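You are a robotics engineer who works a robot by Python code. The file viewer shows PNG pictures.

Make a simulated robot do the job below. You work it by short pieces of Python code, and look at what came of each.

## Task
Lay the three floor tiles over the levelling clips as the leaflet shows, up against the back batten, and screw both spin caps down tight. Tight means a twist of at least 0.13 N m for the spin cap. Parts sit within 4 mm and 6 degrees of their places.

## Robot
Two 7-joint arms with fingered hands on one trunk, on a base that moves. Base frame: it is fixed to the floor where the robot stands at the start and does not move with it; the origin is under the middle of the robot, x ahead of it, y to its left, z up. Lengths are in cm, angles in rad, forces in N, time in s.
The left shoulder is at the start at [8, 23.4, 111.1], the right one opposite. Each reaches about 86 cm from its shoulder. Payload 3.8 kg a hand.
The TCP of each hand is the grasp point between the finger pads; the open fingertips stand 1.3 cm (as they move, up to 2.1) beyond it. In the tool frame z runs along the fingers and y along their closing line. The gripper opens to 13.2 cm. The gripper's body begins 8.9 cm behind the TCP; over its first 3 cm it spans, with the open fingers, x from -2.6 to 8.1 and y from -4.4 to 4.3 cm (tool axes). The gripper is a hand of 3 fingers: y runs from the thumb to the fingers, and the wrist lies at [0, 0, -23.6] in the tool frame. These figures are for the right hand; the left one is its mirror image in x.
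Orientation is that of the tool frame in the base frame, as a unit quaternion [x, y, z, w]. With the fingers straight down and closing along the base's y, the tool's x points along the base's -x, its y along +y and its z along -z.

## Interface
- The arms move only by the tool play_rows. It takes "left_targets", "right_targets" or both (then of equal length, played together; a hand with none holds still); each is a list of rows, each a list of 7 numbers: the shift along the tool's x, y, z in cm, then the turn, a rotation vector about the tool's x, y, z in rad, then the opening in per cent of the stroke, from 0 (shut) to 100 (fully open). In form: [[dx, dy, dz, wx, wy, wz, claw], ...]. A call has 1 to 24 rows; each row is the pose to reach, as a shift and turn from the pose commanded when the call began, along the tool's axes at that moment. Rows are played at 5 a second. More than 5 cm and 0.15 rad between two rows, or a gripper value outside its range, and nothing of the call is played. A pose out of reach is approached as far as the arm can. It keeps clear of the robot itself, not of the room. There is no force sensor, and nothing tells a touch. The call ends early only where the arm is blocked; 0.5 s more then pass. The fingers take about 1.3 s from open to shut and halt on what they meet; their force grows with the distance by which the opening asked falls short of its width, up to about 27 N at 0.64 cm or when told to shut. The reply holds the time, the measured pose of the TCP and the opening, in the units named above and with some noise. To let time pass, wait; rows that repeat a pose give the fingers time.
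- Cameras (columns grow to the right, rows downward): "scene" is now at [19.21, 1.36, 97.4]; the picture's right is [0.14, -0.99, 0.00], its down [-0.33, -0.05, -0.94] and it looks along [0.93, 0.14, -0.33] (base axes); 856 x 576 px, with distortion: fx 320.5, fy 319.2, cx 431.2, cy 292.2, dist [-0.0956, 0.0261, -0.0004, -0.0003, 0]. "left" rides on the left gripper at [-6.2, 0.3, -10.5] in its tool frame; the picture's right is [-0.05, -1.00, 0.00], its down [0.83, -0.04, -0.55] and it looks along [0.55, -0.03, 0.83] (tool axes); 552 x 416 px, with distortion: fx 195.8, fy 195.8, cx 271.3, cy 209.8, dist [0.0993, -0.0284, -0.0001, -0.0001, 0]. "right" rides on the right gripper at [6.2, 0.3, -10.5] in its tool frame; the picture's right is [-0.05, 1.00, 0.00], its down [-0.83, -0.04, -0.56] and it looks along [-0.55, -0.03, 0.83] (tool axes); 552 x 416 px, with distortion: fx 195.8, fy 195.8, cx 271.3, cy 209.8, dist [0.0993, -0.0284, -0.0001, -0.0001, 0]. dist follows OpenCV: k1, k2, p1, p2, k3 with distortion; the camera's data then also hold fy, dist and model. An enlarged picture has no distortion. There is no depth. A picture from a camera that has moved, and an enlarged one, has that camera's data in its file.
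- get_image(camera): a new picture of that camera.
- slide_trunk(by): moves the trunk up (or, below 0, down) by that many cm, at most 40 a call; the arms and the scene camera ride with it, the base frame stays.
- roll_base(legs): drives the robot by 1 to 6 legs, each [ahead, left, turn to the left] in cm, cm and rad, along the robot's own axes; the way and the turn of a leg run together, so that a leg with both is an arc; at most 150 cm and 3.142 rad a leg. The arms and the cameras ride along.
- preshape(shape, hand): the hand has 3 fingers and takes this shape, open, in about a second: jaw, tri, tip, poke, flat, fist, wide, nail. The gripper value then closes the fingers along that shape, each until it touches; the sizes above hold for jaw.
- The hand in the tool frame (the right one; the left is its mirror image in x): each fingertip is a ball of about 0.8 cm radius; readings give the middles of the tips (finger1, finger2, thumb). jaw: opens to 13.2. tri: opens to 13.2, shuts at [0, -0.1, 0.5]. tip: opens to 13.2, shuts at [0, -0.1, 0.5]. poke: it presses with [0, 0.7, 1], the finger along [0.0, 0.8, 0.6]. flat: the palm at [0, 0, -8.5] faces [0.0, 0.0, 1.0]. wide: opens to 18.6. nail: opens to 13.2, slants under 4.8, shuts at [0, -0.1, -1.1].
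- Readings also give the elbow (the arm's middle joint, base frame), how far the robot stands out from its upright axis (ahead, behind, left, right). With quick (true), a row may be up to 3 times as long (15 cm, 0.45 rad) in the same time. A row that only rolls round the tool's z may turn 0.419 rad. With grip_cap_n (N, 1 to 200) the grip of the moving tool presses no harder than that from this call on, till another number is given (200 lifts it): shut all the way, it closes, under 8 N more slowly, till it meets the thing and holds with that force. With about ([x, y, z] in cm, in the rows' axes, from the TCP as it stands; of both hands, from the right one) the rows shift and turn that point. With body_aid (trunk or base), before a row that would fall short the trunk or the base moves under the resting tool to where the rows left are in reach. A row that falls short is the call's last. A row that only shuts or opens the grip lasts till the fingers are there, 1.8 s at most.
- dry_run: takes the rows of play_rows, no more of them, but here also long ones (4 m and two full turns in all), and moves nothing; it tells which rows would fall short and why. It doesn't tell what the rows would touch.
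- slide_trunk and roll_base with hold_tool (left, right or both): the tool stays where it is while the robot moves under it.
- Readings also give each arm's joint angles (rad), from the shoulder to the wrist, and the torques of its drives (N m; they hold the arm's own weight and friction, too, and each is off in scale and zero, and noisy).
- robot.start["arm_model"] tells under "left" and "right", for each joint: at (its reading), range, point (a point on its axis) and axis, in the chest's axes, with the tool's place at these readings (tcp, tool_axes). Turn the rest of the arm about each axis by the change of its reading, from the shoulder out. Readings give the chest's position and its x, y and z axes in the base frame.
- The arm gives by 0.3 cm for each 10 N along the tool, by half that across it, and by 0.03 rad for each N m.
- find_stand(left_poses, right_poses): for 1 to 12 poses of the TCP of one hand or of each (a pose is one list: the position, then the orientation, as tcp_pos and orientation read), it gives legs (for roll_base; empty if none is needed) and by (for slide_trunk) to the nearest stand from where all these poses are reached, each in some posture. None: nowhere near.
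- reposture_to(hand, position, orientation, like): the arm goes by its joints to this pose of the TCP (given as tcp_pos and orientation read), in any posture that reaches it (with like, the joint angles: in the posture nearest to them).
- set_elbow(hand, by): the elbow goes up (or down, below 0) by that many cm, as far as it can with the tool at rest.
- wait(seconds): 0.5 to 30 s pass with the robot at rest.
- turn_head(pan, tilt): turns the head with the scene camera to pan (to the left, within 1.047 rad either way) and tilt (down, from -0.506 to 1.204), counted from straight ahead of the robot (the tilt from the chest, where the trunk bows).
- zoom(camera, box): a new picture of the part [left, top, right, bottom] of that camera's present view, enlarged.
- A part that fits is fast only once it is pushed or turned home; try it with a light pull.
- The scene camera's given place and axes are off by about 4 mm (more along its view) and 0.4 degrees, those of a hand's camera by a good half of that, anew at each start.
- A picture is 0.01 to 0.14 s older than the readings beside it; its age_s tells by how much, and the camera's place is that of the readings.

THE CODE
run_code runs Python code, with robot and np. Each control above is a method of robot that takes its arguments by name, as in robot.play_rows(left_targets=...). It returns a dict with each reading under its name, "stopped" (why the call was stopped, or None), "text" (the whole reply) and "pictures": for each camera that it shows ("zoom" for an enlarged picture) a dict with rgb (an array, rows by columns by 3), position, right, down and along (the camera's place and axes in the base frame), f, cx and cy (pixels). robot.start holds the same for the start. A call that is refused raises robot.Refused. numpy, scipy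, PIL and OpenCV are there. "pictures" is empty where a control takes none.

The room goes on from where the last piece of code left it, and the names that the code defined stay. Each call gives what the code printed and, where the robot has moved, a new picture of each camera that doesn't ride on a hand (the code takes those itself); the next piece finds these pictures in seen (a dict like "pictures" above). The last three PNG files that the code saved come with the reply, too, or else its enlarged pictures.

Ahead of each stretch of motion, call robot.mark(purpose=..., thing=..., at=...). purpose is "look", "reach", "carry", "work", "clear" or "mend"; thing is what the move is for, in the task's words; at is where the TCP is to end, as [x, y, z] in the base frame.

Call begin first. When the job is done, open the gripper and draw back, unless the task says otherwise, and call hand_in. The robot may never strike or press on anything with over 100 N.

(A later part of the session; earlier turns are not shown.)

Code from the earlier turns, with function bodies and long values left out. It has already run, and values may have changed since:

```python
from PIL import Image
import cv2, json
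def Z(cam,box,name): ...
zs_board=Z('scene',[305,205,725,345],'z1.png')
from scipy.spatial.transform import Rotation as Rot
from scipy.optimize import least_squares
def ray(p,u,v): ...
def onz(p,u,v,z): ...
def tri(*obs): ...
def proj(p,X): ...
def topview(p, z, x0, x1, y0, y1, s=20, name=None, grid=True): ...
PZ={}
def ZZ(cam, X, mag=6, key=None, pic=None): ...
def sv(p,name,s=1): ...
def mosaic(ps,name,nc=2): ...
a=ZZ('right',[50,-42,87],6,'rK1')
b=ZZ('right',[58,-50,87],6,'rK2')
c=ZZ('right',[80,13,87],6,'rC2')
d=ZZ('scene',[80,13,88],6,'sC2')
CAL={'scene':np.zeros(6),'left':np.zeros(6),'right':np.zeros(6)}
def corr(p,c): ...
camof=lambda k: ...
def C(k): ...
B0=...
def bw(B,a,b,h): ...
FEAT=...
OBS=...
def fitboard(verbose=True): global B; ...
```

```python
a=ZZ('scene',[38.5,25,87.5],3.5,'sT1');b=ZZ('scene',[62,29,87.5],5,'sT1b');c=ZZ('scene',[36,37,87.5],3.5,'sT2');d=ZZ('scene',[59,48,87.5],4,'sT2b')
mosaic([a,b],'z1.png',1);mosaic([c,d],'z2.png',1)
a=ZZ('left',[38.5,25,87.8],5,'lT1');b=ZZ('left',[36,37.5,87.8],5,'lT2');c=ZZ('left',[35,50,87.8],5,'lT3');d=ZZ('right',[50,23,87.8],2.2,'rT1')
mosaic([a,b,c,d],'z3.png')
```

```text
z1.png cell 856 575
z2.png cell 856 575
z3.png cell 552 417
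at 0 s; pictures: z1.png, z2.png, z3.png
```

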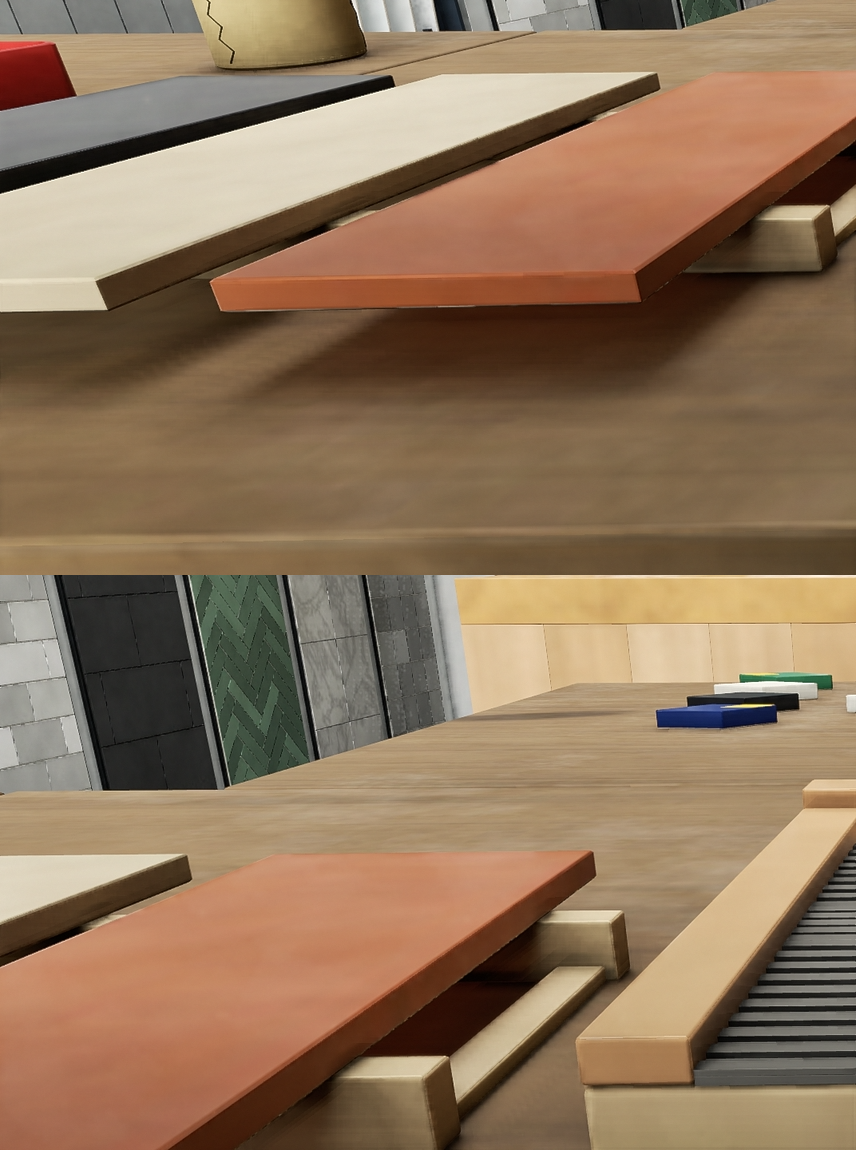

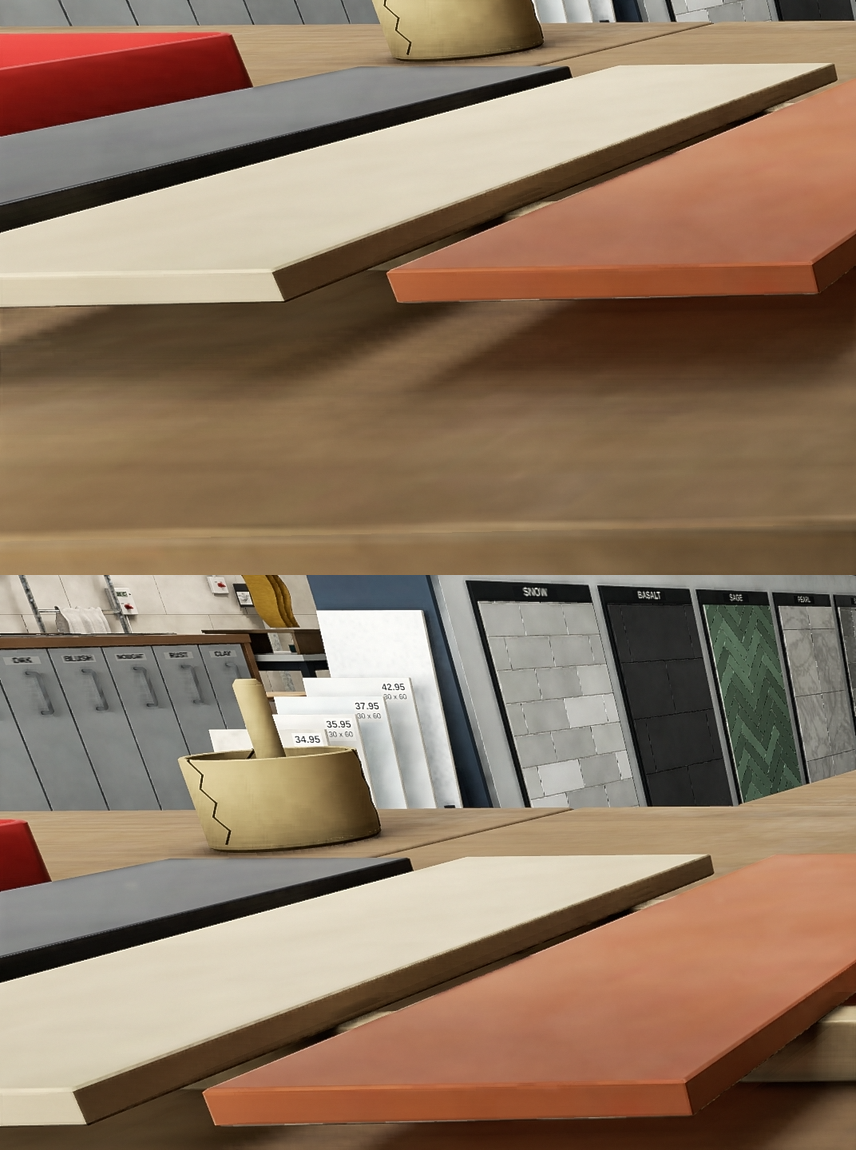

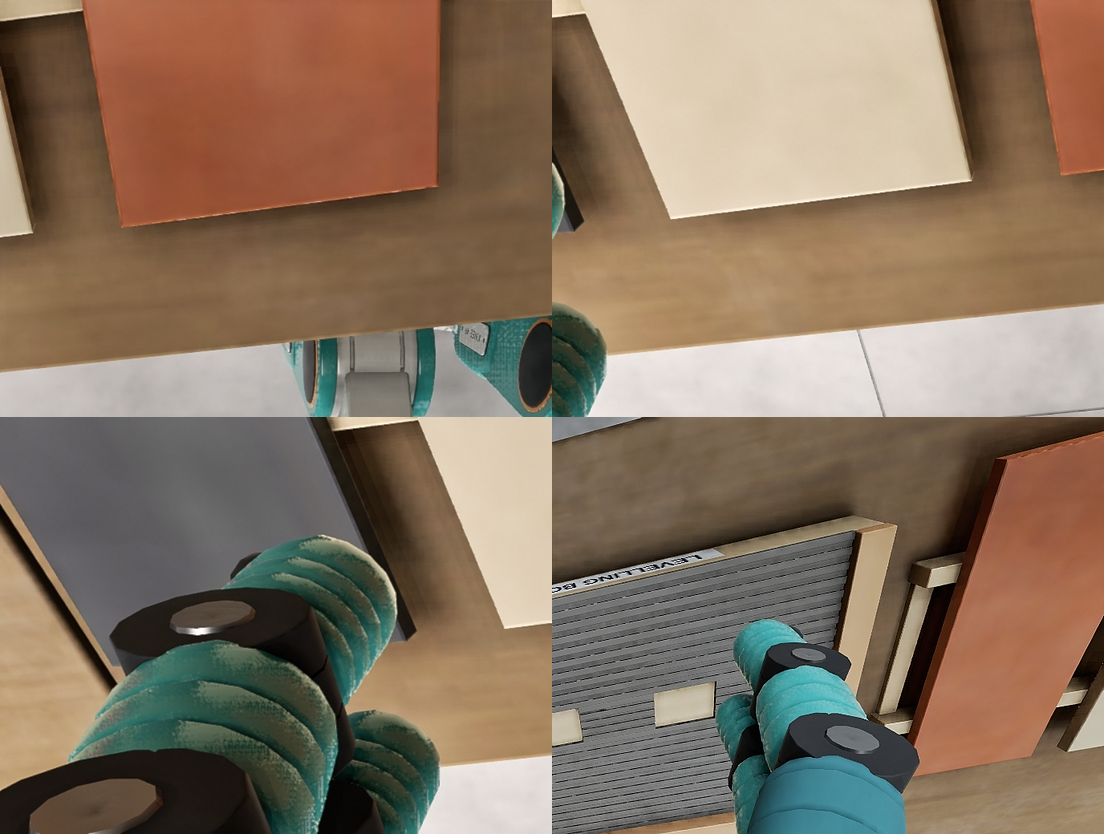

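```python
B0.update(tw=10.,tl=25.,th=.8,rh=2.,x1=50.6,y1=27.2,a1=.174,x2=48.4,y2=39.8,a2=.174,x3=46.2,y3=52.4,a3=.174)
def tw_(B,i,a,b,h):
    c,s=np.cos(B['a%d'%i]),np.sin(B['a%d'%i])
    return np.array([B['x%d'%i]+c*a-s*b,B['y%d'%i]+s*a+c*b,B['z']+B['rh']+h])
for i in(1,2,3):
    for m,(sa,sb) in dict(FL=(-1,1),FR=(-1,-1),BL=(1,1),BR=(1,-1)).items():
        for t,h in(('t',1),('b',0)):
            FEAT['T%d%s%s'%(i,m,t)]=(lambda B,i=i,sa=sa,sb=sb,h=h:tw_(B,i,sa*B['tl']/2,sb*B['tw']/2,h*B['th']))
OBS+=[('sT1','T1FLt',209,280),('sT1','T1FLb',219,311),('sT1','T1FRt',636,272),('sT1','T1FRb',641,302),('sT1','T1BLt',717,72),('sT1','T2FRt',96,279),('sT1','T2FRb',107,310),('sT1','T2BRt',658,72),('sT1','T2BRb',660,89),('sT1','T2BLt',441,74),('sT1','T3BRt',392,75),('sT1','T3BLt',181,76),
('sT1b','T1BRt',594,276),('sT1b','T1BRb',596,300),('sT1b','T1BLt',272,280),('sT1b','T2BRt',187,279),
('sT2b','T3BRt',409,283),('sT2b','T3BLt',171,283),('sT2b','T2BLt',467,281),('sT2b','T2BRt',710,280),
('lT1','T1FLt',121,227),('lT1','T1FRt',438,187),('lT2','T2FLt',119,219),('lT2','T2FRt',418,181),('lT3','T3FRt',407,224),('lT3','T3FRb',417,215),('lT3','T3FLt',116,250),
('rT1','T1FRt',452,43),('rT1','T1BLt',478,340),('rT1','T2BRt',516,334)]
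fitboard()
zt=B['z']
p=C('rC')
cs=[onz(p,u-552,v,zt+.2) for u,v in[(769,169),(841,150),(899,224)]]
print(np.round(cs,2),np.linalg.norm(cs[0]-cs[1]),np.linalg.norm(cs[2]-cs[1]),(cs[0]+cs[2])/2, np.arctan2(*(cs[2]-cs[1])[1::-1]))
```

```text
sFR Rti [ 3.3 -0.1]
sFR Rbi [-2.6 -0.3]
rFL Lto [-2.5  0.3]
sT1 T1BLt [-3.   0.4]
{'x': (np.float64(45.458), 0.169), 'y': (np.float64(-2.848), 0.143), 'z': (np.float64(85.098), 0.231), 'yaw': (np.float64(0.175), 0.003), 'wi': (np.float64(15.371), 0.096), 'wo': (np.float64(17.332), 0.108), 'hbase': (np.float64(3.049), 0.031), 'hbed': (np.float64(3.328), 0.031), 'hs': (np.float64(3.947), 0.032), 'hb': (np.float64(4.536), 0.047), 'D': (np.float64(22.929), 0.157), 'Db': (np.float64(24.955), 0.185), 'pa': (np.float64(10.481), 0.067), 'pb': (np.float64(5.155), 0.035), 'pha': (np.float64(1.667), 0.014), 'phb': (np.float64(2.273), 0.017), 'wb': (np.float64(17.281), 0.108), 'tw': (np.float64(9.983), 0.068), 'tl': (np.float64(25.068), 0.189), 'th': (np.float64(0.794), 0.027), 'rh': (np.float64(1.818), 0.035), 'x1': (np.float64(50.782), 0.189), 'y1': (np.float64(27.412), 0.179), 'a1': (np.float64(0.193), 0.003), 'x2': (np.float64(48.556), 0.191), 'y2': (np.float64(40.027), 0.242), 'a2': (np.float64(0.191), 0.004), 'x3': (np.float64(46.295), 0.202), 'y3': (np.float64(52.596), 0.316), 'a3': (np.float64(0.15), 0.005)}
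{'scene': array([ 0.0388,  0.1089,  0.4908,  0.0015, -0.0025,  0.0018]), 'left': array([ 0.034 , -0.0626, -0.0345, -0.0004, -0.0007, -0.0044]), 'right': array([ 0.0345, -0.0403, -0.4935,  0.0042,  0.0007,  0.003 ])}
[[ 69.77 -30.09  85.3 ]
 [ 68.91 -27.06  85.3 ]
 [ 73.14 -25.77  85.3 ]] 3.1447762313216425 4.418797549830629 [ 71.45782415 -27.93137933  85.29764577] 0.29582538165716976
at 0 s; pictures: none, as the robot has not moved
```

```python
a=ZZ('scene',[71.4,-27.9,87.5],6,'sC1');sv(a,'z1.png')
PZ['szb']=zs_board
print('clipR top',tri((C('szb'),727,211),(C('rC'),251,288)))
for z in(89.9,90.1,90.3): print(onz(C('sC2'),345,232,z))
print('clipL base corners',onz(C('rC2'),274,744-575,zt+.2),onz(C('rC2'),267,793-575,zt+.2))
for h in (3.5,4,4.5):
    print(h,onz(C('rK1'),248,270,zt+h),onz(C('rK2'),1080-856,270,zt+h))
t=topview(C('rK1'),zt+.3,46,58,-50,-38,40); t2=topview(C('rK2'),zt+.3,53,65,-58,-46,40)
mosaic([t,t2],'z2.png')
rs=[robot.get_image(camera='right') for i in range(12)]
print(rs[0].keys())
for k in ['right_tcp_pos','right_orientation','right_joint torques','right_joint angles','right_finger_gap']:
    if k in rs[0]: A=np.array([r[k] for r in rs]);print(k,A.mean(0).round(3),A.std(0).round(4))
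```

```text
clipR top (array([ 71.52, -27.89,  89.55]), [0.03, 0.03])
[78.79458702 15.53012732 89.9       ]
[77.15904866 15.13899198 90.1       ]
[75.5235103  14.74785664 90.3       ]
clipL base corners [79.65925076 13.59471317 85.29764577] [82.95625429 14.01690862 85.29764577]
3.5 [ 50.5738539  -42.11894198  88.59764577] [ 58.74414962 -51.1038869   88.59764577]
4 [ 50.33129656 -41.55830708  89.09764577] [ 58.36202535 -50.38976902  89.09764577]
4.5 [ 50.08873922 -40.99767217  89.59764577] [ 57.97990107 -49.67565115  89.59764577]
z2.png cell 480 480
dict_keys(['stopped', 'text', 'taken', 'pictures'])
at 0 s; pictures: z1.png, z2.png
```

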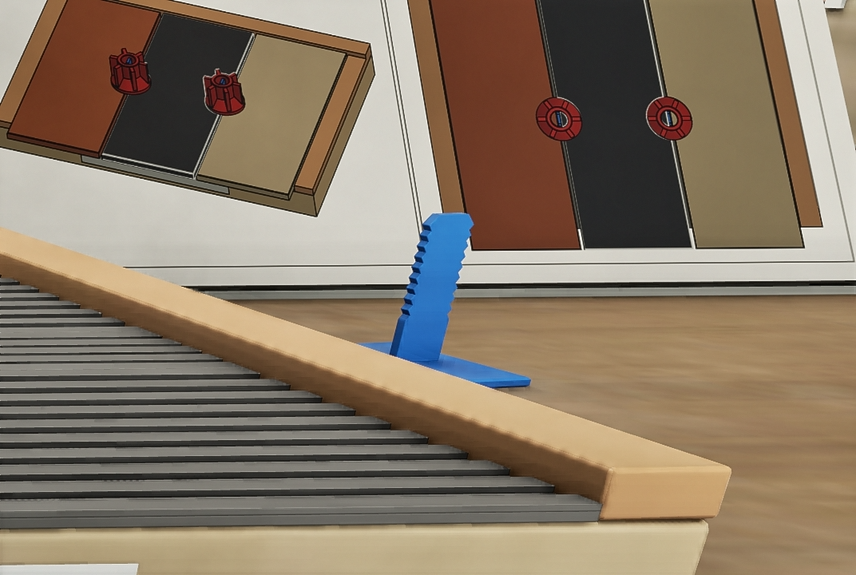

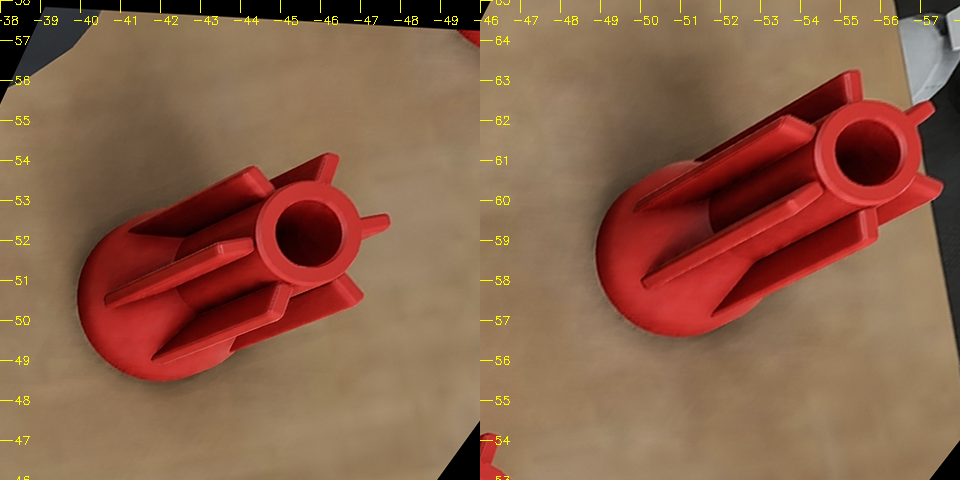

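```python
print(onz(C('sC2'),345,232,89.55))
RD=Rot.from_quat([0,1,0,0])
def ori(yaw,pitch=0,roll=0):
    # fingers down, closing line turned by yaw; pitch about the closing line, roll about tool x (world sense)
    return Rot.from_euler('z',yaw)*Rot.from_euler('y',pitch)*Rot.from_euler('x',roll)*RD
def pose(p,R): return [float(v) for v in list(p)+list(R.as_quat())]
Y=B['yaw']
Lp=[pose([81,15.9,88.5],ori(.13)),pose([81,15.9,96],ori(.13)),pose(bw(B,10.5,5.15,6.5),ori(Y)),pose([43.3,52.1,87.8],ori(.15)),pose([43.3,52.1,98],ori(.15)),pose(bw(B,7.5,0,4.3),ori(Y)),pose(bw(B,7.5,-10.3,4.3),ori(Y)),pose(bw(B,7.5,-10.3,12),ori(Y))]
Rp=[pose([71.5,-27.9,88.5],ori(.296+np.pi/2)),pose([71.5,-27.9,88.5],ori(.296-np.pi/2)),pose(bw(B,10.5,-5.15,6.5),ori(Y)),pose([58.7,-51,88],ori(0)),pose([50.6,-42.1,88],ori(0)),pose(bw(B,10.5,5.15,6.5),ori(Y)),pose(bw(B,10.5,5.15,12),ori(Y))]
print(robot.find_stand(left_poses=Lp,right_poses=Rp)['text'])
print(robot.find_stand(left_poses=Lp[2:],right_poses=Rp)['text'])
print(robot.find_stand(left_poses=Lp[2:],right_poses=Rp[2:])['text'])
print(robot.find_stand(right_poses=Rp[:1])['text'])
print(robot.find_stand(right_poses=Rp[1:2])['text'])
```

```text
[81.65677914 16.21461415 89.55      ]
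legs: None
by: None
legs: None
by: None
legs: []
by: 0.0
legs: None
by: None
legs: None
by: None
at 0 s; pictures: scene
```

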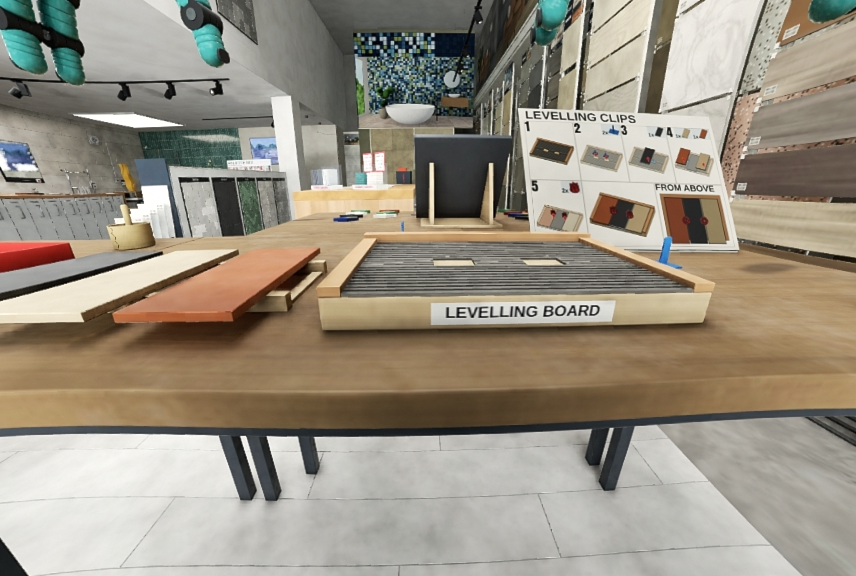

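```python
AM=robot.start['arm_model']
ST=dict(robot.start)
def chest(st=None):
    st=st or ST
    return np.array(st['chest position']),np.array(st['chest axes']).T
def fk(h,q,st=None,full=False):
    m=AM[h];R=np.eye(3);t=np.zeros(3);pts=[]
    for i in range(7):
        a=np.array(m['axis'][i]);a=a/np.linalg.norm(a);p=np.array(m['point'][i])
        pts.append(R@p+t)
        Ri=Rot.from_rotvec(a*(q[i]-m['at'][i])).as_matrix()
        t=R@(p-Ri@p)+t;R=R@Ri
    c,A=chest(st)
    P=c+A@(R@np.array(m['tcp'])+t);M=A@R@np.array(m['tool_axes']).T
    if full: return P,M,[c+A@p for p in pts]
    return P,M
for h in('left','right'):
    P,M,pts=fk(h,ST[h+'_joint angles'],full=True);print(P.round(2),M.round(3).tolist(),np.round(pts,1).tolist())
def ik(h,P,R,q0=None,st=None,w=.3):
    q0=np.array(q0 if q0 is not None else ST[h+'_joint angles']);rg=np.array(AM[h]['range'])
    def f(q):
        p,M=fk(h,q,st);return np.r_[p-P,30*(Rot.from_matrix(M)*R.inv()).as_rotvec(),w*(q-q0)]
    s=least_squares(f,np.clip(q0,rg[:,0]+1e-3,rg[:,1]-1e-3),bounds=(rg[:,0],rg[:,1]))
    return s.x.round(2),round(float(np.linalg.norm(s.fun[:6])),2)
CMD={h:(np.array(ST[h+'_tcp_pos']),Rot.from_quat(ST[h+'_orientation'])) for h in('left','right')}
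def row(h,P,R,g,base=None):
    p0,R0_=base or CMD[h]
    return [float(v) for v in list(R0_.inv().apply(np.array(P)-p0))+list((R0_.inv()*R).as_rotvec())+[g]]
def dry(h,poses):
    return robot.dry_run(**{h+'_targets':[row(h,P,R,100) for P,R in poses]})['text']
for pit in(0,-.2,-.4,-.6,-.8):
    print(pit,ik('left',np.array([81.4,16.1,88.5]),ori(.13,pit)),ik('left',bw(B,10.5,5.15,6.5),ori(Y,pit)))
print(dry('left',[([81.4,16.1,88.5],ori(.13,-.6))]))
print(dry('right',[([71.5,-27.9,88.5],ori(.296+np.pi/2))]))
print(dry('right',[([71.5,-27.9,88.5],ori(.296-np.pi/2))]))
print(dry('right',[([71.5,-27.9,88.5],ori(.296))]))
```

```text
[ 43.53  28.67 107.07] [[-1.0, -0.003, 0.001], [-0.003, 1.0, 0.001], [-0.001, 0.001, -1.0]] [[5.1, 17.4, 109.3], [7.9, 23.4, 111.2], [12.2, 31.7, 113.8], [24.3, 49.5, 121.0], [31.8, 44.1, 124.9], [43.5, 28.7, 130.7], [43.5, 28.7, 125.2]]
[ 42.77  -9.71 107.07] [[-1.0, -0.001, 0.0], [-0.001, 1.0, 0.0], [-0.0, 0.0, -1.0]] [[5.1, -17.4, 109.3], [7.9, -23.5, 111.0], [16.4, -27.9, 112.5], [37.2, -35.8, 117.2], [40.9, -27.9, 122.1], [42.8, -9.7, 130.7], [42.8, -9.7, 125.2]]
0 (array([ 2.  ,  0.42, -1.45,  0.19, -1.43,  1.38, -1.24]), 9.11) (array([ 2.  ,  0.72, -1.32,  1.42, -1.47,  1.59, -0.27]), 0.0)
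-0.2 (array([ 1.99,  0.4 , -1.46,  0.19, -1.49,  1.26, -1.22]), 5.57) (array([ 1.99,  0.77, -1.31,  1.62, -1.66,  1.55, -0.1 ]), 0.0)
-0.4 (array([ 1.98,  0.38, -1.47,  0.2 , -1.55,  1.12, -1.17]), 2.15) (array([ 1.96,  0.78, -1.31,  1.79, -1.89,  1.57,  0.05]), 0.01)
-0.6 (array([ 1.94,  0.55, -1.47,  0.6 , -1.8 ,  0.99, -0.85]), 0.03) (array([ 1.92,  0.76, -1.32,  1.93, -2.13,  1.64,  0.18]), 0.01)
-0.8 (array([ 1.86,  0.69, -1.44,  0.96, -2.19,  0.92, -0.48]), 0.01) (array([ 1.88,  0.73, -1.36,  2.03, -2.37,  1.73,  0.28]), 0.01)
every row is in reach
left fingertips at the last pose, as now bent (base frame): [[81.7, 23.6, 88.7], [79.8, 23.3, 87.3], [82.7, 8.6, 88.1]]
right hand would fall short: row 1 (row 1: joint 7 at its end (1 is at the shoulder); short by 3.4 cm and 0.157 rad; the last pose is in reach with the trunk moved by -10.0 cm; with body_aid the robot looks for a place from which the rows are in reach)
right fingertips at the last pose, as now bent (base frame): [[64.8, -31.1, 87.9], [64.1, -28.8, 87.9], [78.7, -25.6, 88.0]]
right hand would fall short: row 1 (row 1: the arm is stretched; short by 1.9 cm and 0.052 rad; the last pose is in reach with the trunk moved by -10.0 cm; with body_aid the robot looks for a place from which the rows are in reach)
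right fingertips at the last pose, as now bent (base frame): [[78.2, -24.5, 87.9], [78.9, -26.7, 87.9], [64.3, -30.0, 88.0]]
right hand would fall short: row 1 (row 1: the arm is stretched; short by 1.9 cm and 0.017 rad; the last pose is in reach with the trunk moved by -10.0 cm; with body_aid the robot looks for a place from which the rows are in reach)
right fingertips at the last pose, as now bent (base frame): [[68.2, -21.0, 87.9], [70.5, -20.3, 87.9], [73.7, -34.9, 88.0]]
at 0 s; pictures: scene
```

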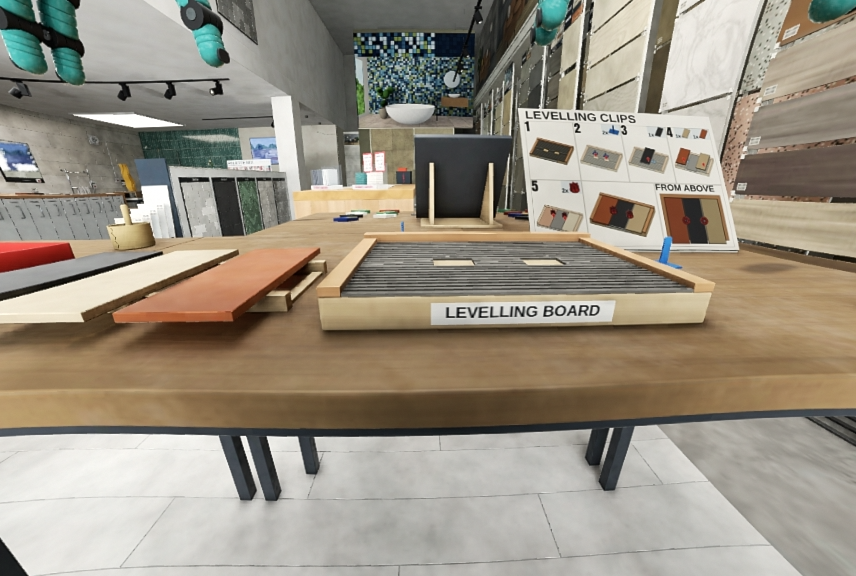

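```python
for pit in(-.1,-.3,-.4,-.5,-.6,-.7):
    print(pit,robot.find_stand(left_poses=[pose([81.4,16.1,88.5],ori(.13,pit))])['text'].replace('\n',' '),'|',robot.find_stand(right_poses=[pose([71.5,-27.9,88.5],ori(.296-np.pi/2,pit))])['text'].replace('\n',' '), ik('right',np.array([71.5,-27.9,88.5]),ori(.296-np.pi/2,pit)))
p=robot.zoom(camera='left',box=[250,150,552,378])['pictures']['zoom'];sv(p,'z1.png',1.5)
print(proj(p,[[19.2,1.4,97.4],[3.3,0,110],[0,0,0],[20,0,0],[37,0,85],[20,0,85],[10,0,85]])*1.5)
```

```text
-0.1 legs: None by: None | legs: None by: None (array([ 1.94,  0.56, -1.25,  0.22,  1.44, -1.56, -0.22]), 0.52)
-0.3 legs: None by: None | legs: None by: None (array([ 1.92,  0.62, -1.3 ,  0.5 ,  1.29, -1.57,  0.  ]), 0.03)
-0.4 legs: None by: None | legs: None by: None (array([ 1.91,  0.62, -1.33,  0.59,  1.22, -1.58,  0.09]), 0.02)
-0.5 legs: None by: None | legs: [] by: -10.0 (array([ 1.91,  0.62, -1.37,  0.65,  1.15, -1.6 ,  0.16]), 0.02)
-0.6 legs: [] by: -10.0 | legs: [] by: -10.0 (array([ 1.91,  0.6 , -1.41,  0.69,  1.08, -1.61,  0.22]), 0.02)
-0.7 legs: [] by: -10.0 | legs: [] by: -10.0 (array([ 1.91,  0.58, -1.46,  0.72,  1.02, -1.63,  0.27]), 0.02)
[[489.87645852 419.11148811]
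 [520.4489404  777.49682582]
 [186.06863415  68.80684438]
 [202.39823357 -21.7106557 ]
 [521.23214117  69.2877552 ]
 [414.09507314 268.82003972]
 [369.95626983 351.0242331 ]]
at 0 s; pictures: scene, z1.png
```

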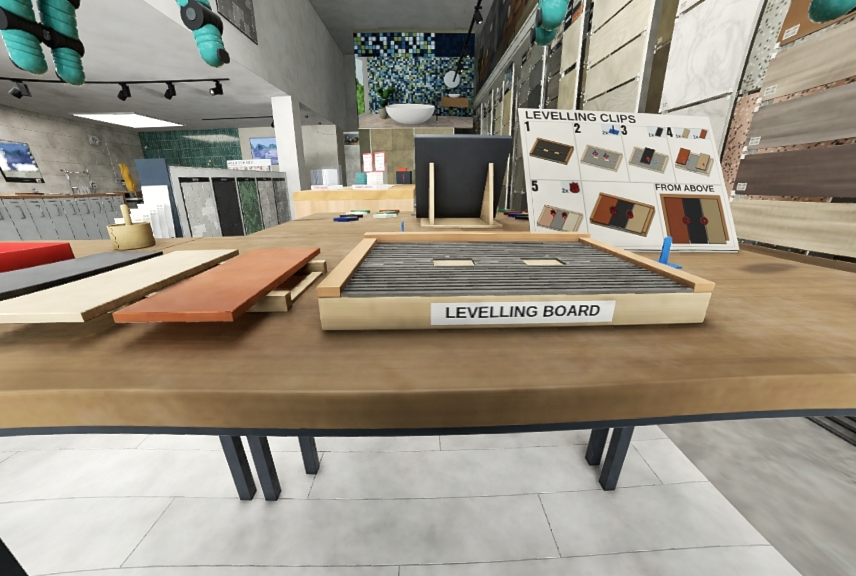

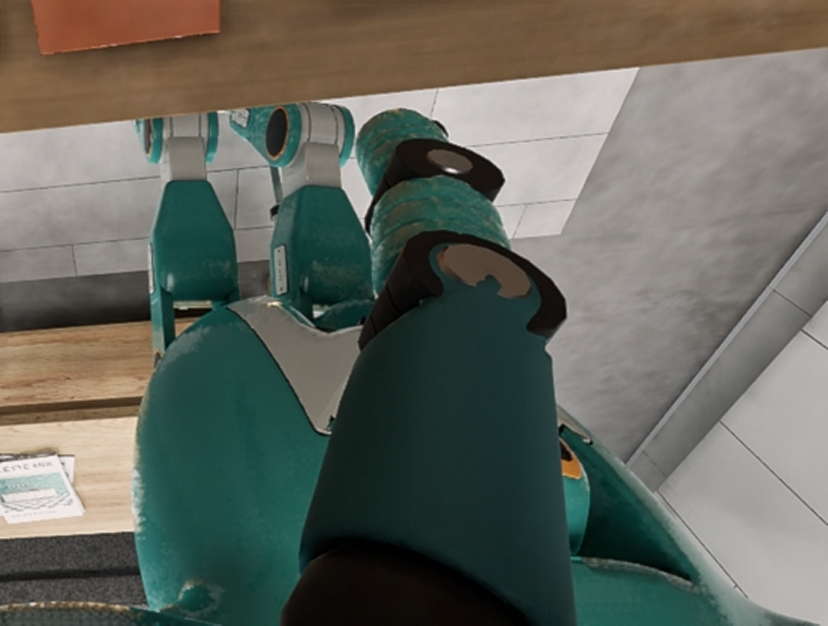

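```python
for i in range(3):
    r=robot.get_image(camera='right');p=r['pictures']['right'];print(p['position'],p['along'],r['taken'],r['text'][:200])
from scipy.spatial.transform import Slerp
GR={'left':100.,'right':100.}
LOG=[]
def upd(r):
    global ST
    ST.update({k:v for k,v in r.items() if k not in('pictures','text')}); LOG.append({k:v for k,v in r.items() if k not in('pictures',)})
    return r
def meas(h): return np.array(ST[h+'_tcp_pos']),Rot.from_quat(ST[h+'_orientation'])
def path(h,wps,v=3.5,w=.12,n=None,ease=True,blend=0.):
    # wps: list of (P,R,g); returns list of (P,R,g) rows on an eased path
    P=[CMD[h][0]]+[np.array(x[0],float) for x in wps];Rs=[CMD[h][1]]+[x[1] for x in wps];G=[GR[h]]+[x[2] for x in wps]
    L=[max(np.linalg.norm(P[i+1]-P[i])/v,(Rs[i].inv()*Rs[i+1]).magnitude()/w,1e-3) for i in range(len(wps))]
    T=np.r_[0,np.cumsum(L)]
    if n is None: n=max(1,int(np.ceil(T[-1]*(1.25 if ease else 1))))
    u=np.arange(1,n+1)/n
    if ease and n>3:
        a=.2;vm=1/(1-a)
        u=np.where(u<a,vm*u*u/(2*a),np.where(u>1-a,1-vm*(1-u)**2/(2*a),vm*(u-a/2)))
    sl=Slerp(T,Rot.concatenate(Rs));P=np.array(P)
    def at(t): t=np.clip(t,0,T[-1]);return np.array([np.interp(t,T,P[:,k]) for k in range(3)])
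    out=[]
    for t in np.clip(u*T[-1],0,T[-1]):
        b=min(blend,t,T[-1]-t)
        p=np.mean([at(t+s*b) for s in np.linspace(-1,1,9)],0)
        out.append((p,sl(t),float(np.interp(t,T,G))))
    return out
def rep(h):
    p,R=meas(h);e=p-CMD[h][0];er=(R*CMD[h][1].inv()).as_rotvec()
    print(h,'tcp',p,'err',e.round(2),er.round(3),'gap',ST[h+'_finger_gap'],'q',ST[h+'_joint angles'])
def play(quiet=False,**kw):
    paths={h:kw.pop(h) for h in('left','right') if h in kw}
    n=max(len(p) for p in paths.values())
    for h in paths: paths[h]=paths[h]+[paths[h][-1]]*(n-len(paths[h]))
    k=int(np.ceil(n/24));m=int(np.ceil(n/k))
    for i in range(0,n,m):
        args={h+'_targets':[row(h,*x) for x in p[i:i+m]] for h,p in paths.items()}
        r=upd(robot.play_rows(**args,**kw))
        for h,p in paths.items():
            x=p[i:i+m][-1];CMD[h]=(np.array(x[0]),x[1]);GR[h]=x[2]
        if r['stopped'] or 'short' in r['text']:
            print('STOP',r['stopped'],r['text'][:600])
            for h in paths: rep(h);CMD[h]=meas(h)
            return r
    if not quiet:
        for h in paths: rep(h)
    return r
def dryp(**paths):
    a={}
    for h,p in paths.items():
        idx=np.unique(np.linspace(0,len(p)-1,min(24,len(p))).round().astype(int));a[h+'_targets']=[row(h,*p[i]) for i in idx]
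    return robot.dry_run(**a)['text']
def mark(purpose,thing,at): robot.mark(purpose=purpose,thing=thing,at=[float(round(x,1)) for x in at])
cL=np.array([81.5,16.15,88.5]);cR=np.array([71.5,-27.9,88.5])
RL=ori(.13,-.7);RR=ori(.296-np.pi/2,-.45)
print(ik('left',cL,RL),ik('right',cR,RR))
hl=cL-RL.apply([0,0,6])+[0,0,1];hr=cR-RR.apply([0,0,6])+[0,0,0]
pl=path('left',[(hl,RL,40),(cL,RL,30)]);pr=path('right',[(hr,RR,40),(cR,RR,30)])
print(len(pl),len(pr),hl,hr)
print(dryp(left=pl));print(dryp(right=pr))
```

```text
[ 36.68  -9.35 117.48] [ 0.5549 -0.0296 -0.8314]  taken
[ 36.68  -9.35 117.48] [ 0.5549 -0.0296 -0.8314]  taken
[ 36.68  -9.35 117.48] [ 0.5549 -0.0296 -0.8314]  taken
(array([ 1.9 ,  0.63, -1.47,  0.8 , -1.98,  0.94, -0.65]), 0.01) (array([ 1.91,  0.62, -1.35,  0.63,  1.18, -1.59,  0.12]), 0.02)
17 17 [77.66730974 15.64892435 94.08905312] [ 70.73873244 -25.40370429  93.90268261]
every row is in reach
left fingertips at the last pose, as now bent (base frame): [[81.8, 23.6, 88.8], [80.0, 23.4, 87.3], [82.8, 8.7, 88.1]]
every row is in reach
right fingertips at the last pose, as now bent (base frame): [[78.3, -24.8, 87.4], [79.0, -26.8, 88.5], [64.4, -30.1, 88.1]]
at 0 s; pictures: scene
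```

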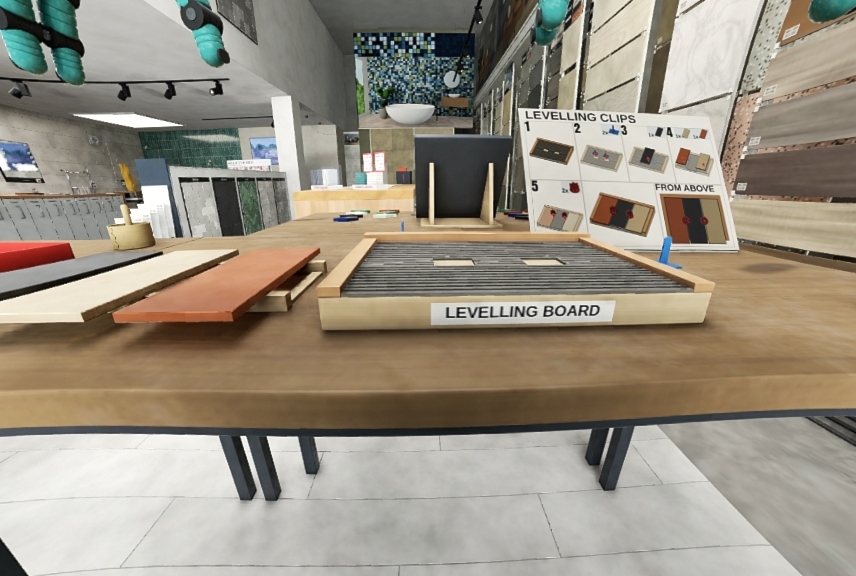

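```python
mark('reach','levelling clips',hr)
r=upd(robot.preshape(shape='tip',hand='right'));r=upd(robot.preshape(shape='tip',hand='left'))
print(ST['right_fingertips'],ST['left_fingertips'],ST['left_finger_gap'])
pl=path('left',[(hl,RL,30)],n=16);pr=path('right',[(hr,RR,30)],n=16)
r=play(left=pl,right=pr)
print(ST['right_fingertips'],ST['left_fingertips'],ST['chest position'])
def G(cam,key=None):
    p=robot.get_image(camera=cam)['pictures'][cam]
    if key: PZ[key]=p
    return p
a=G('left','l_h');b=G('right','r_h')
c=ZZ('left',[81.5,16.15,86.5],3.5,'l_hc');d=ZZ('right',[71.5,-27.9,87],3.5,'r_hc')
mosaic([a,b,c,d],'z1.png')
```

```text
[[1.19, 7.43, 0.5], [-1.18, 7.46, 0.53], [0.0, -7.54, 0.42]] [[-1.18, 7.44, 0.52], [1.23, 7.41, 0.56], [0.02, -7.56, 0.48]] 13.19
left tcp [77.77 15.56 94.  ] err [ 0.1  -0.09 -0.09] [0.001 0.003 0.   ] gap 3.84 q [1.906, 0.775, -1.314, 1.126, -2.1, 1.152, -0.546]
right tcp [ 70.64 -25.24  93.94] err [-0.1   0.16  0.04] [0.002 0.002 0.005] gap 3.87 q [2.044, 0.637, -1.501, 0.681, 1.349, -1.639, 0.162]
[[1.24, 2.71, 0.51], [-1.17, 2.71, 0.59], [0.02, -2.64, 0.38]] [[-1.22, 2.51, 0.55], [1.18, 2.64, 0.5], [0.05, -2.56, 0.32]] [3.33, 0.04, 110.17]
z1.png cell 552 417
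at 5 s; pictures: scene, z1.png
```

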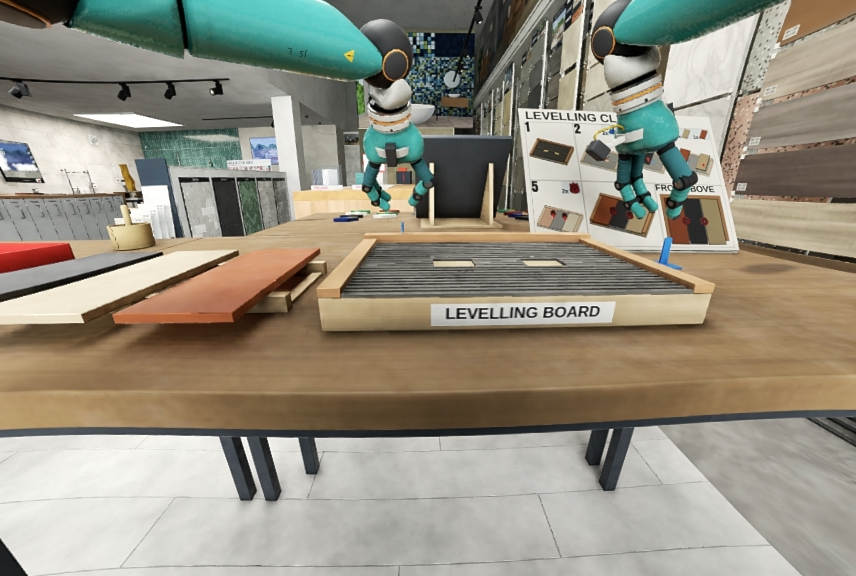

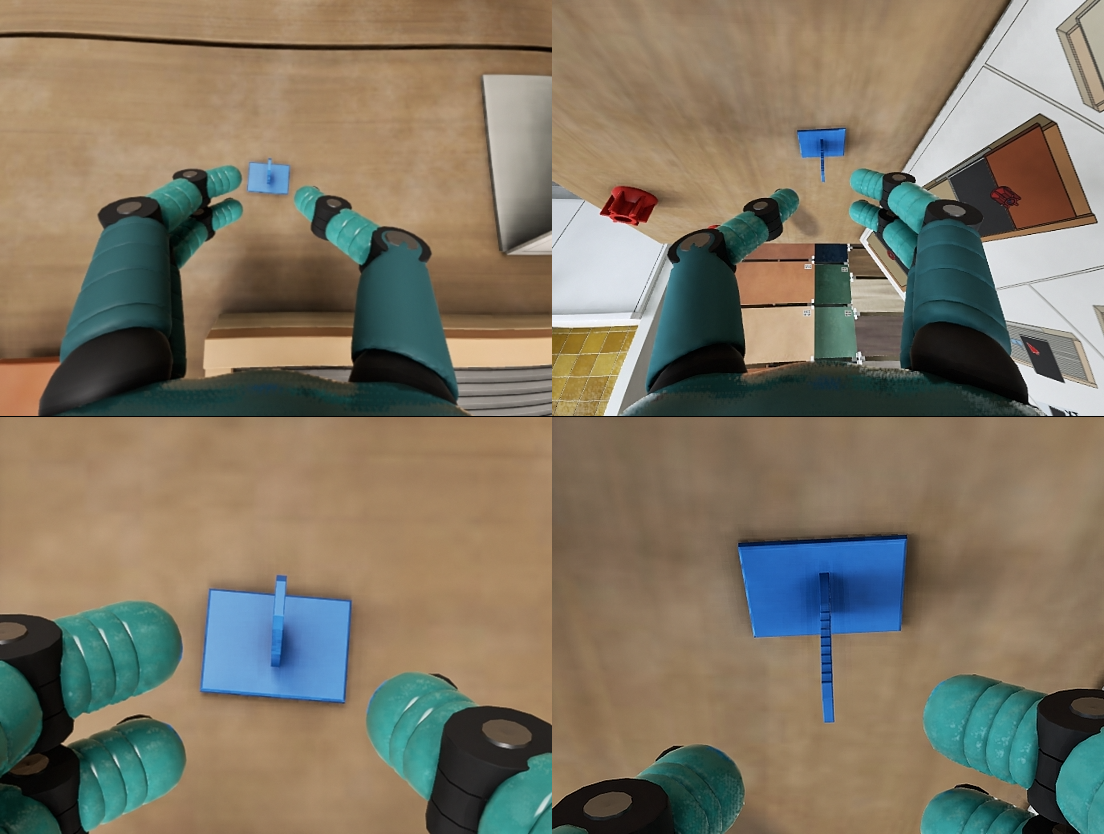

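```python
print(ST['left_shape'],ST['right_shape'])
B0.update(cw=3.0,cl=4.2,ct=.2,ch=4.45,cLx=81.5,cLy=16.15,cLa=.13,cRx=71.5,cRy=-27.9,cRa=.296-np.pi/2)
def cw_(B,n,a,b,h):
    c,s=np.cos(B[n+'a']),np.sin(B[n+'a'])
    return np.array([B[n+'x']+c*a-s*b,B[n+'y']+s*a+c*b,B['z']+h])
for n in('cL','cR'):
    for m,(sa,sb) in dict(FL=(-1,1),FR=(-1,-1),BL=(1,1),BR=(1,-1)).items():
        for t,h in(('t',1),('b',0)):
            FEAT[n+m+t]=(lambda B,n=n,sa=sa,sb=sb,h=h:cw_(B,n,sa*B['cw']/2,sb*B['cl']/2,h*B['ct']))
    FEAT[n+'top']=(lambda B,n=n:cw_(B,n,0,0,B['ch']))
OBS+=[('l_hc','cLBLt',210,172),('l_hc','cLBRt',352,183),('l_hc','cLFRt',346,286),('l_hc','cLFLt',201,274),('sC2','cLtop',345,232),
('r_hc','cRFRt',186,129),('r_hc','cRFLt',354,121),('r_hc','cRBLt',349,214),('r_hc','cRBRt',203,221),('r_hc','cRFRb',188,125),('r_hc','cRFLb',355,117),
('rC','cRBRt',217,169),('rC','cRFRt',289,150),('rC','cRFLt',347,224),('rC','cRtop',251,289),('sC1','cRtop',451,213),('sC1','cRBRt',531,379),('sC1','cRBRb',529,386)]
GC={}
def gid(k): return (camof(k),)+tuple(np.round(PZ[k]['position'],2))
def C(k): return corr(PZ[k],CAL[camof(k)]+GC.get(gid(k),0))
def fitall(show=True):
    global B
    ks=list(B0);gs=sorted({gid(o[0]) for o in OBS});nk=len(ks)
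    keys=sorted({o[0] for o in OBS})
    def res(x,sh=False):
        Bq=dict(zip(ks,x[:nk]));cal=dict(zip(['scene','left','right'],x[nk:nk+18].reshape(3,6)));gc=dict(zip(gs,x[nk+18:].reshape(-1,6)))
        r=[];F={}
        for k in keys:
            ob=[o for o in OBS if o[0]==k]
            for o in ob:
                if o[1] not in F: F[o[1]]=FEAT[o[1]](Bq)
            e=proj(corr(PZ[k],cal[camof(k)]+gc[gid(k)]),[F[o[1]] for o in ob])-np.array([o[2:4] for o in ob])
            if sh:
                for o,ee in zip(ob,e):
                    if np.abs(ee).max()>2.8: print(o,ee.round(1))
            r+=list(e.ravel()/1.5)
        r+=list(cal['scene']/np.array([.3,.3,.5,.005,.005,.005]))
        for h in('left','right'): r+=list(cal[h]/np.array([.17,.17,.3,.003,.003,.003]))
        for g in gs: r+=list(gc[g]/np.array([.06,.06,.06,.0015,.0015,.0015]))
        return np.array(r)
    x0=np.r_[[B.get(k,B0[k]) for k in ks],np.r_[CAL['scene'],CAL['left'],CAL['right']],np.concatenate([GC.get(g,np.zeros(6)) for g in gs])]
    s=least_squares(res,x0,loss='soft_l1',x_scale='jac')
    res(s.x,True)
    B=dict(zip(ks,map(float,s.x[:nk])))
    for h,c in zip(['scene','left','right'],s.x[nk:nk+18].reshape(3,6)): CAL[h]=c
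    for g,c in zip(gs,s.x[nk+18:].reshape(-1,6)): GC[g]=c
    sd=np.sqrt(np.diag(np.linalg.pinv(s.jac.T@s.jac)))
    if show: print(' '.join('%s=%.3f(%.2f)'%(k,B[k],e) for k,e in zip(ks,sd)));print({k:v.round(4).tolist() for k,v in CAL.items()})
fitall()
a=ZZ('scene',[79,16,91],5,'s_hL');b=ZZ('scene',[71,-26,91],5,'s_hR');mosaic([a,b],'z1.png',1)
```

```text
tip tip
('sFR', 'Rti', 457, 216) [ 3.3 -0. ]
('sT1', 'T1BLt', 717, 72) [-3.   0.4]
x=45.451(0.09) y=-2.886(0.10) z=85.094(0.19) yaw=0.174(0.00) wi=15.396(0.05) wo=17.361(0.06) hbase=3.054(0.03) hbed=3.332(0.02) hs=3.952(0.02) hb=4.540(0.04) D=22.967(0.10) Db=24.999(0.12) pa=10.499(0.04) pb=5.163(0.02) pha=1.670(0.01) phb=2.276(0.01) wb=17.309(0.06) tw=10.001(0.05) tl=25.103(0.13) th=0.795(0.03) rh=1.819(0.03) x1=50.810(0.13) y1=27.419(0.17) a1=0.192(0.00) x2=48.592(0.14) y2=40.056(0.21) a2=0.190(0.00) x3=46.340(0.16) y3=52.649(0.26) a3=0.149(0.00) cw=3.214(0.04) cl=4.401(0.04) ct=0.192(0.04) ch=4.500(0.05) cLx=81.239(0.16) cLy=16.054(0.14) cLa=0.103(0.01) cRx=71.507(0.11) cRy=-28.036(0.11) cRa=-1.278(0.01)
{'scene': [0.0388, 0.1021, 0.4376, 0.0012, -0.0015, 0.0019], 'left': [0.0119, -0.0629, -0.0974, -0.0005, -0.001, -0.0029], 'right': [-0.013, -0.0453, -0.5316, 0.0036, 0.0002, 0.0032]}
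z1.png cell 856 575
at 5 s; pictures: z1.png
```

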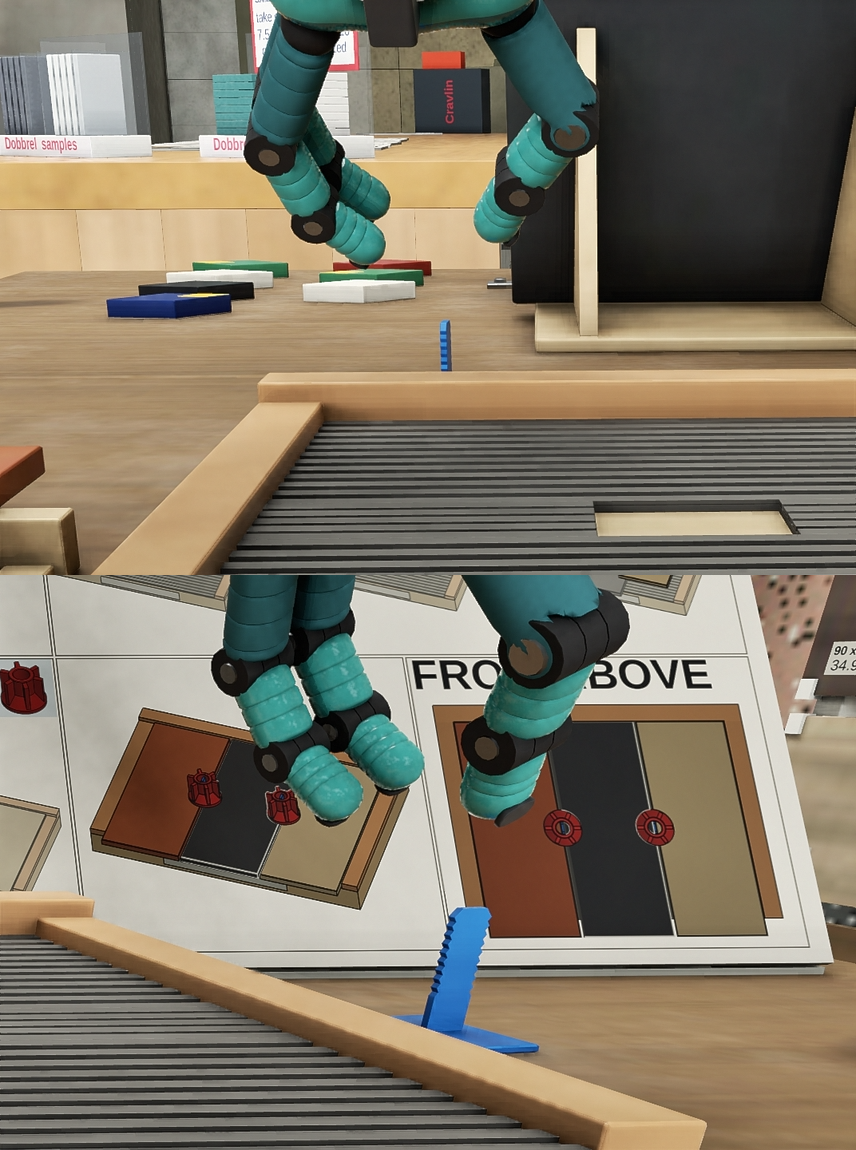

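```python
def tips(h):
    p,R=meas(h);return p+R.apply(np.array(ST[h+'_fingertips']))
def drawtips(key,h,im=None,s=1):
    p=C(key);im=(p['rgb'] if im is None else im).copy()
    for X in tips(h):
        d=X-p['position'];dist=np.linalg.norm(d);d/=dist
        e1=np.cross(d,[.3,.2,1]);e1/=np.linalg.norm(e1);e2=np.cross(d,e1)
        th=np.linspace(0,2*np.pi,40)
        uv=proj(p,X+.8*(np.outer(np.cos(th),e1)+np.outer(np.sin(th),e2)))
        cv2.polylines(im,[(uv*16).astype(np.int32)],True,(255,255,0),1,cv2.LINE_AA,4)
    return im
mosaic([drawtips('l_hc','left'),drawtips('r_hc','right')],'z1.png')
mosaic([drawtips('s_hL','left'),drawtips('s_hR','right')],'z2.png',1)
```

```text
z1.png cell 552 417
z2.png cell 856 575
at 5 s; pictures: z1.png, z2.png
```

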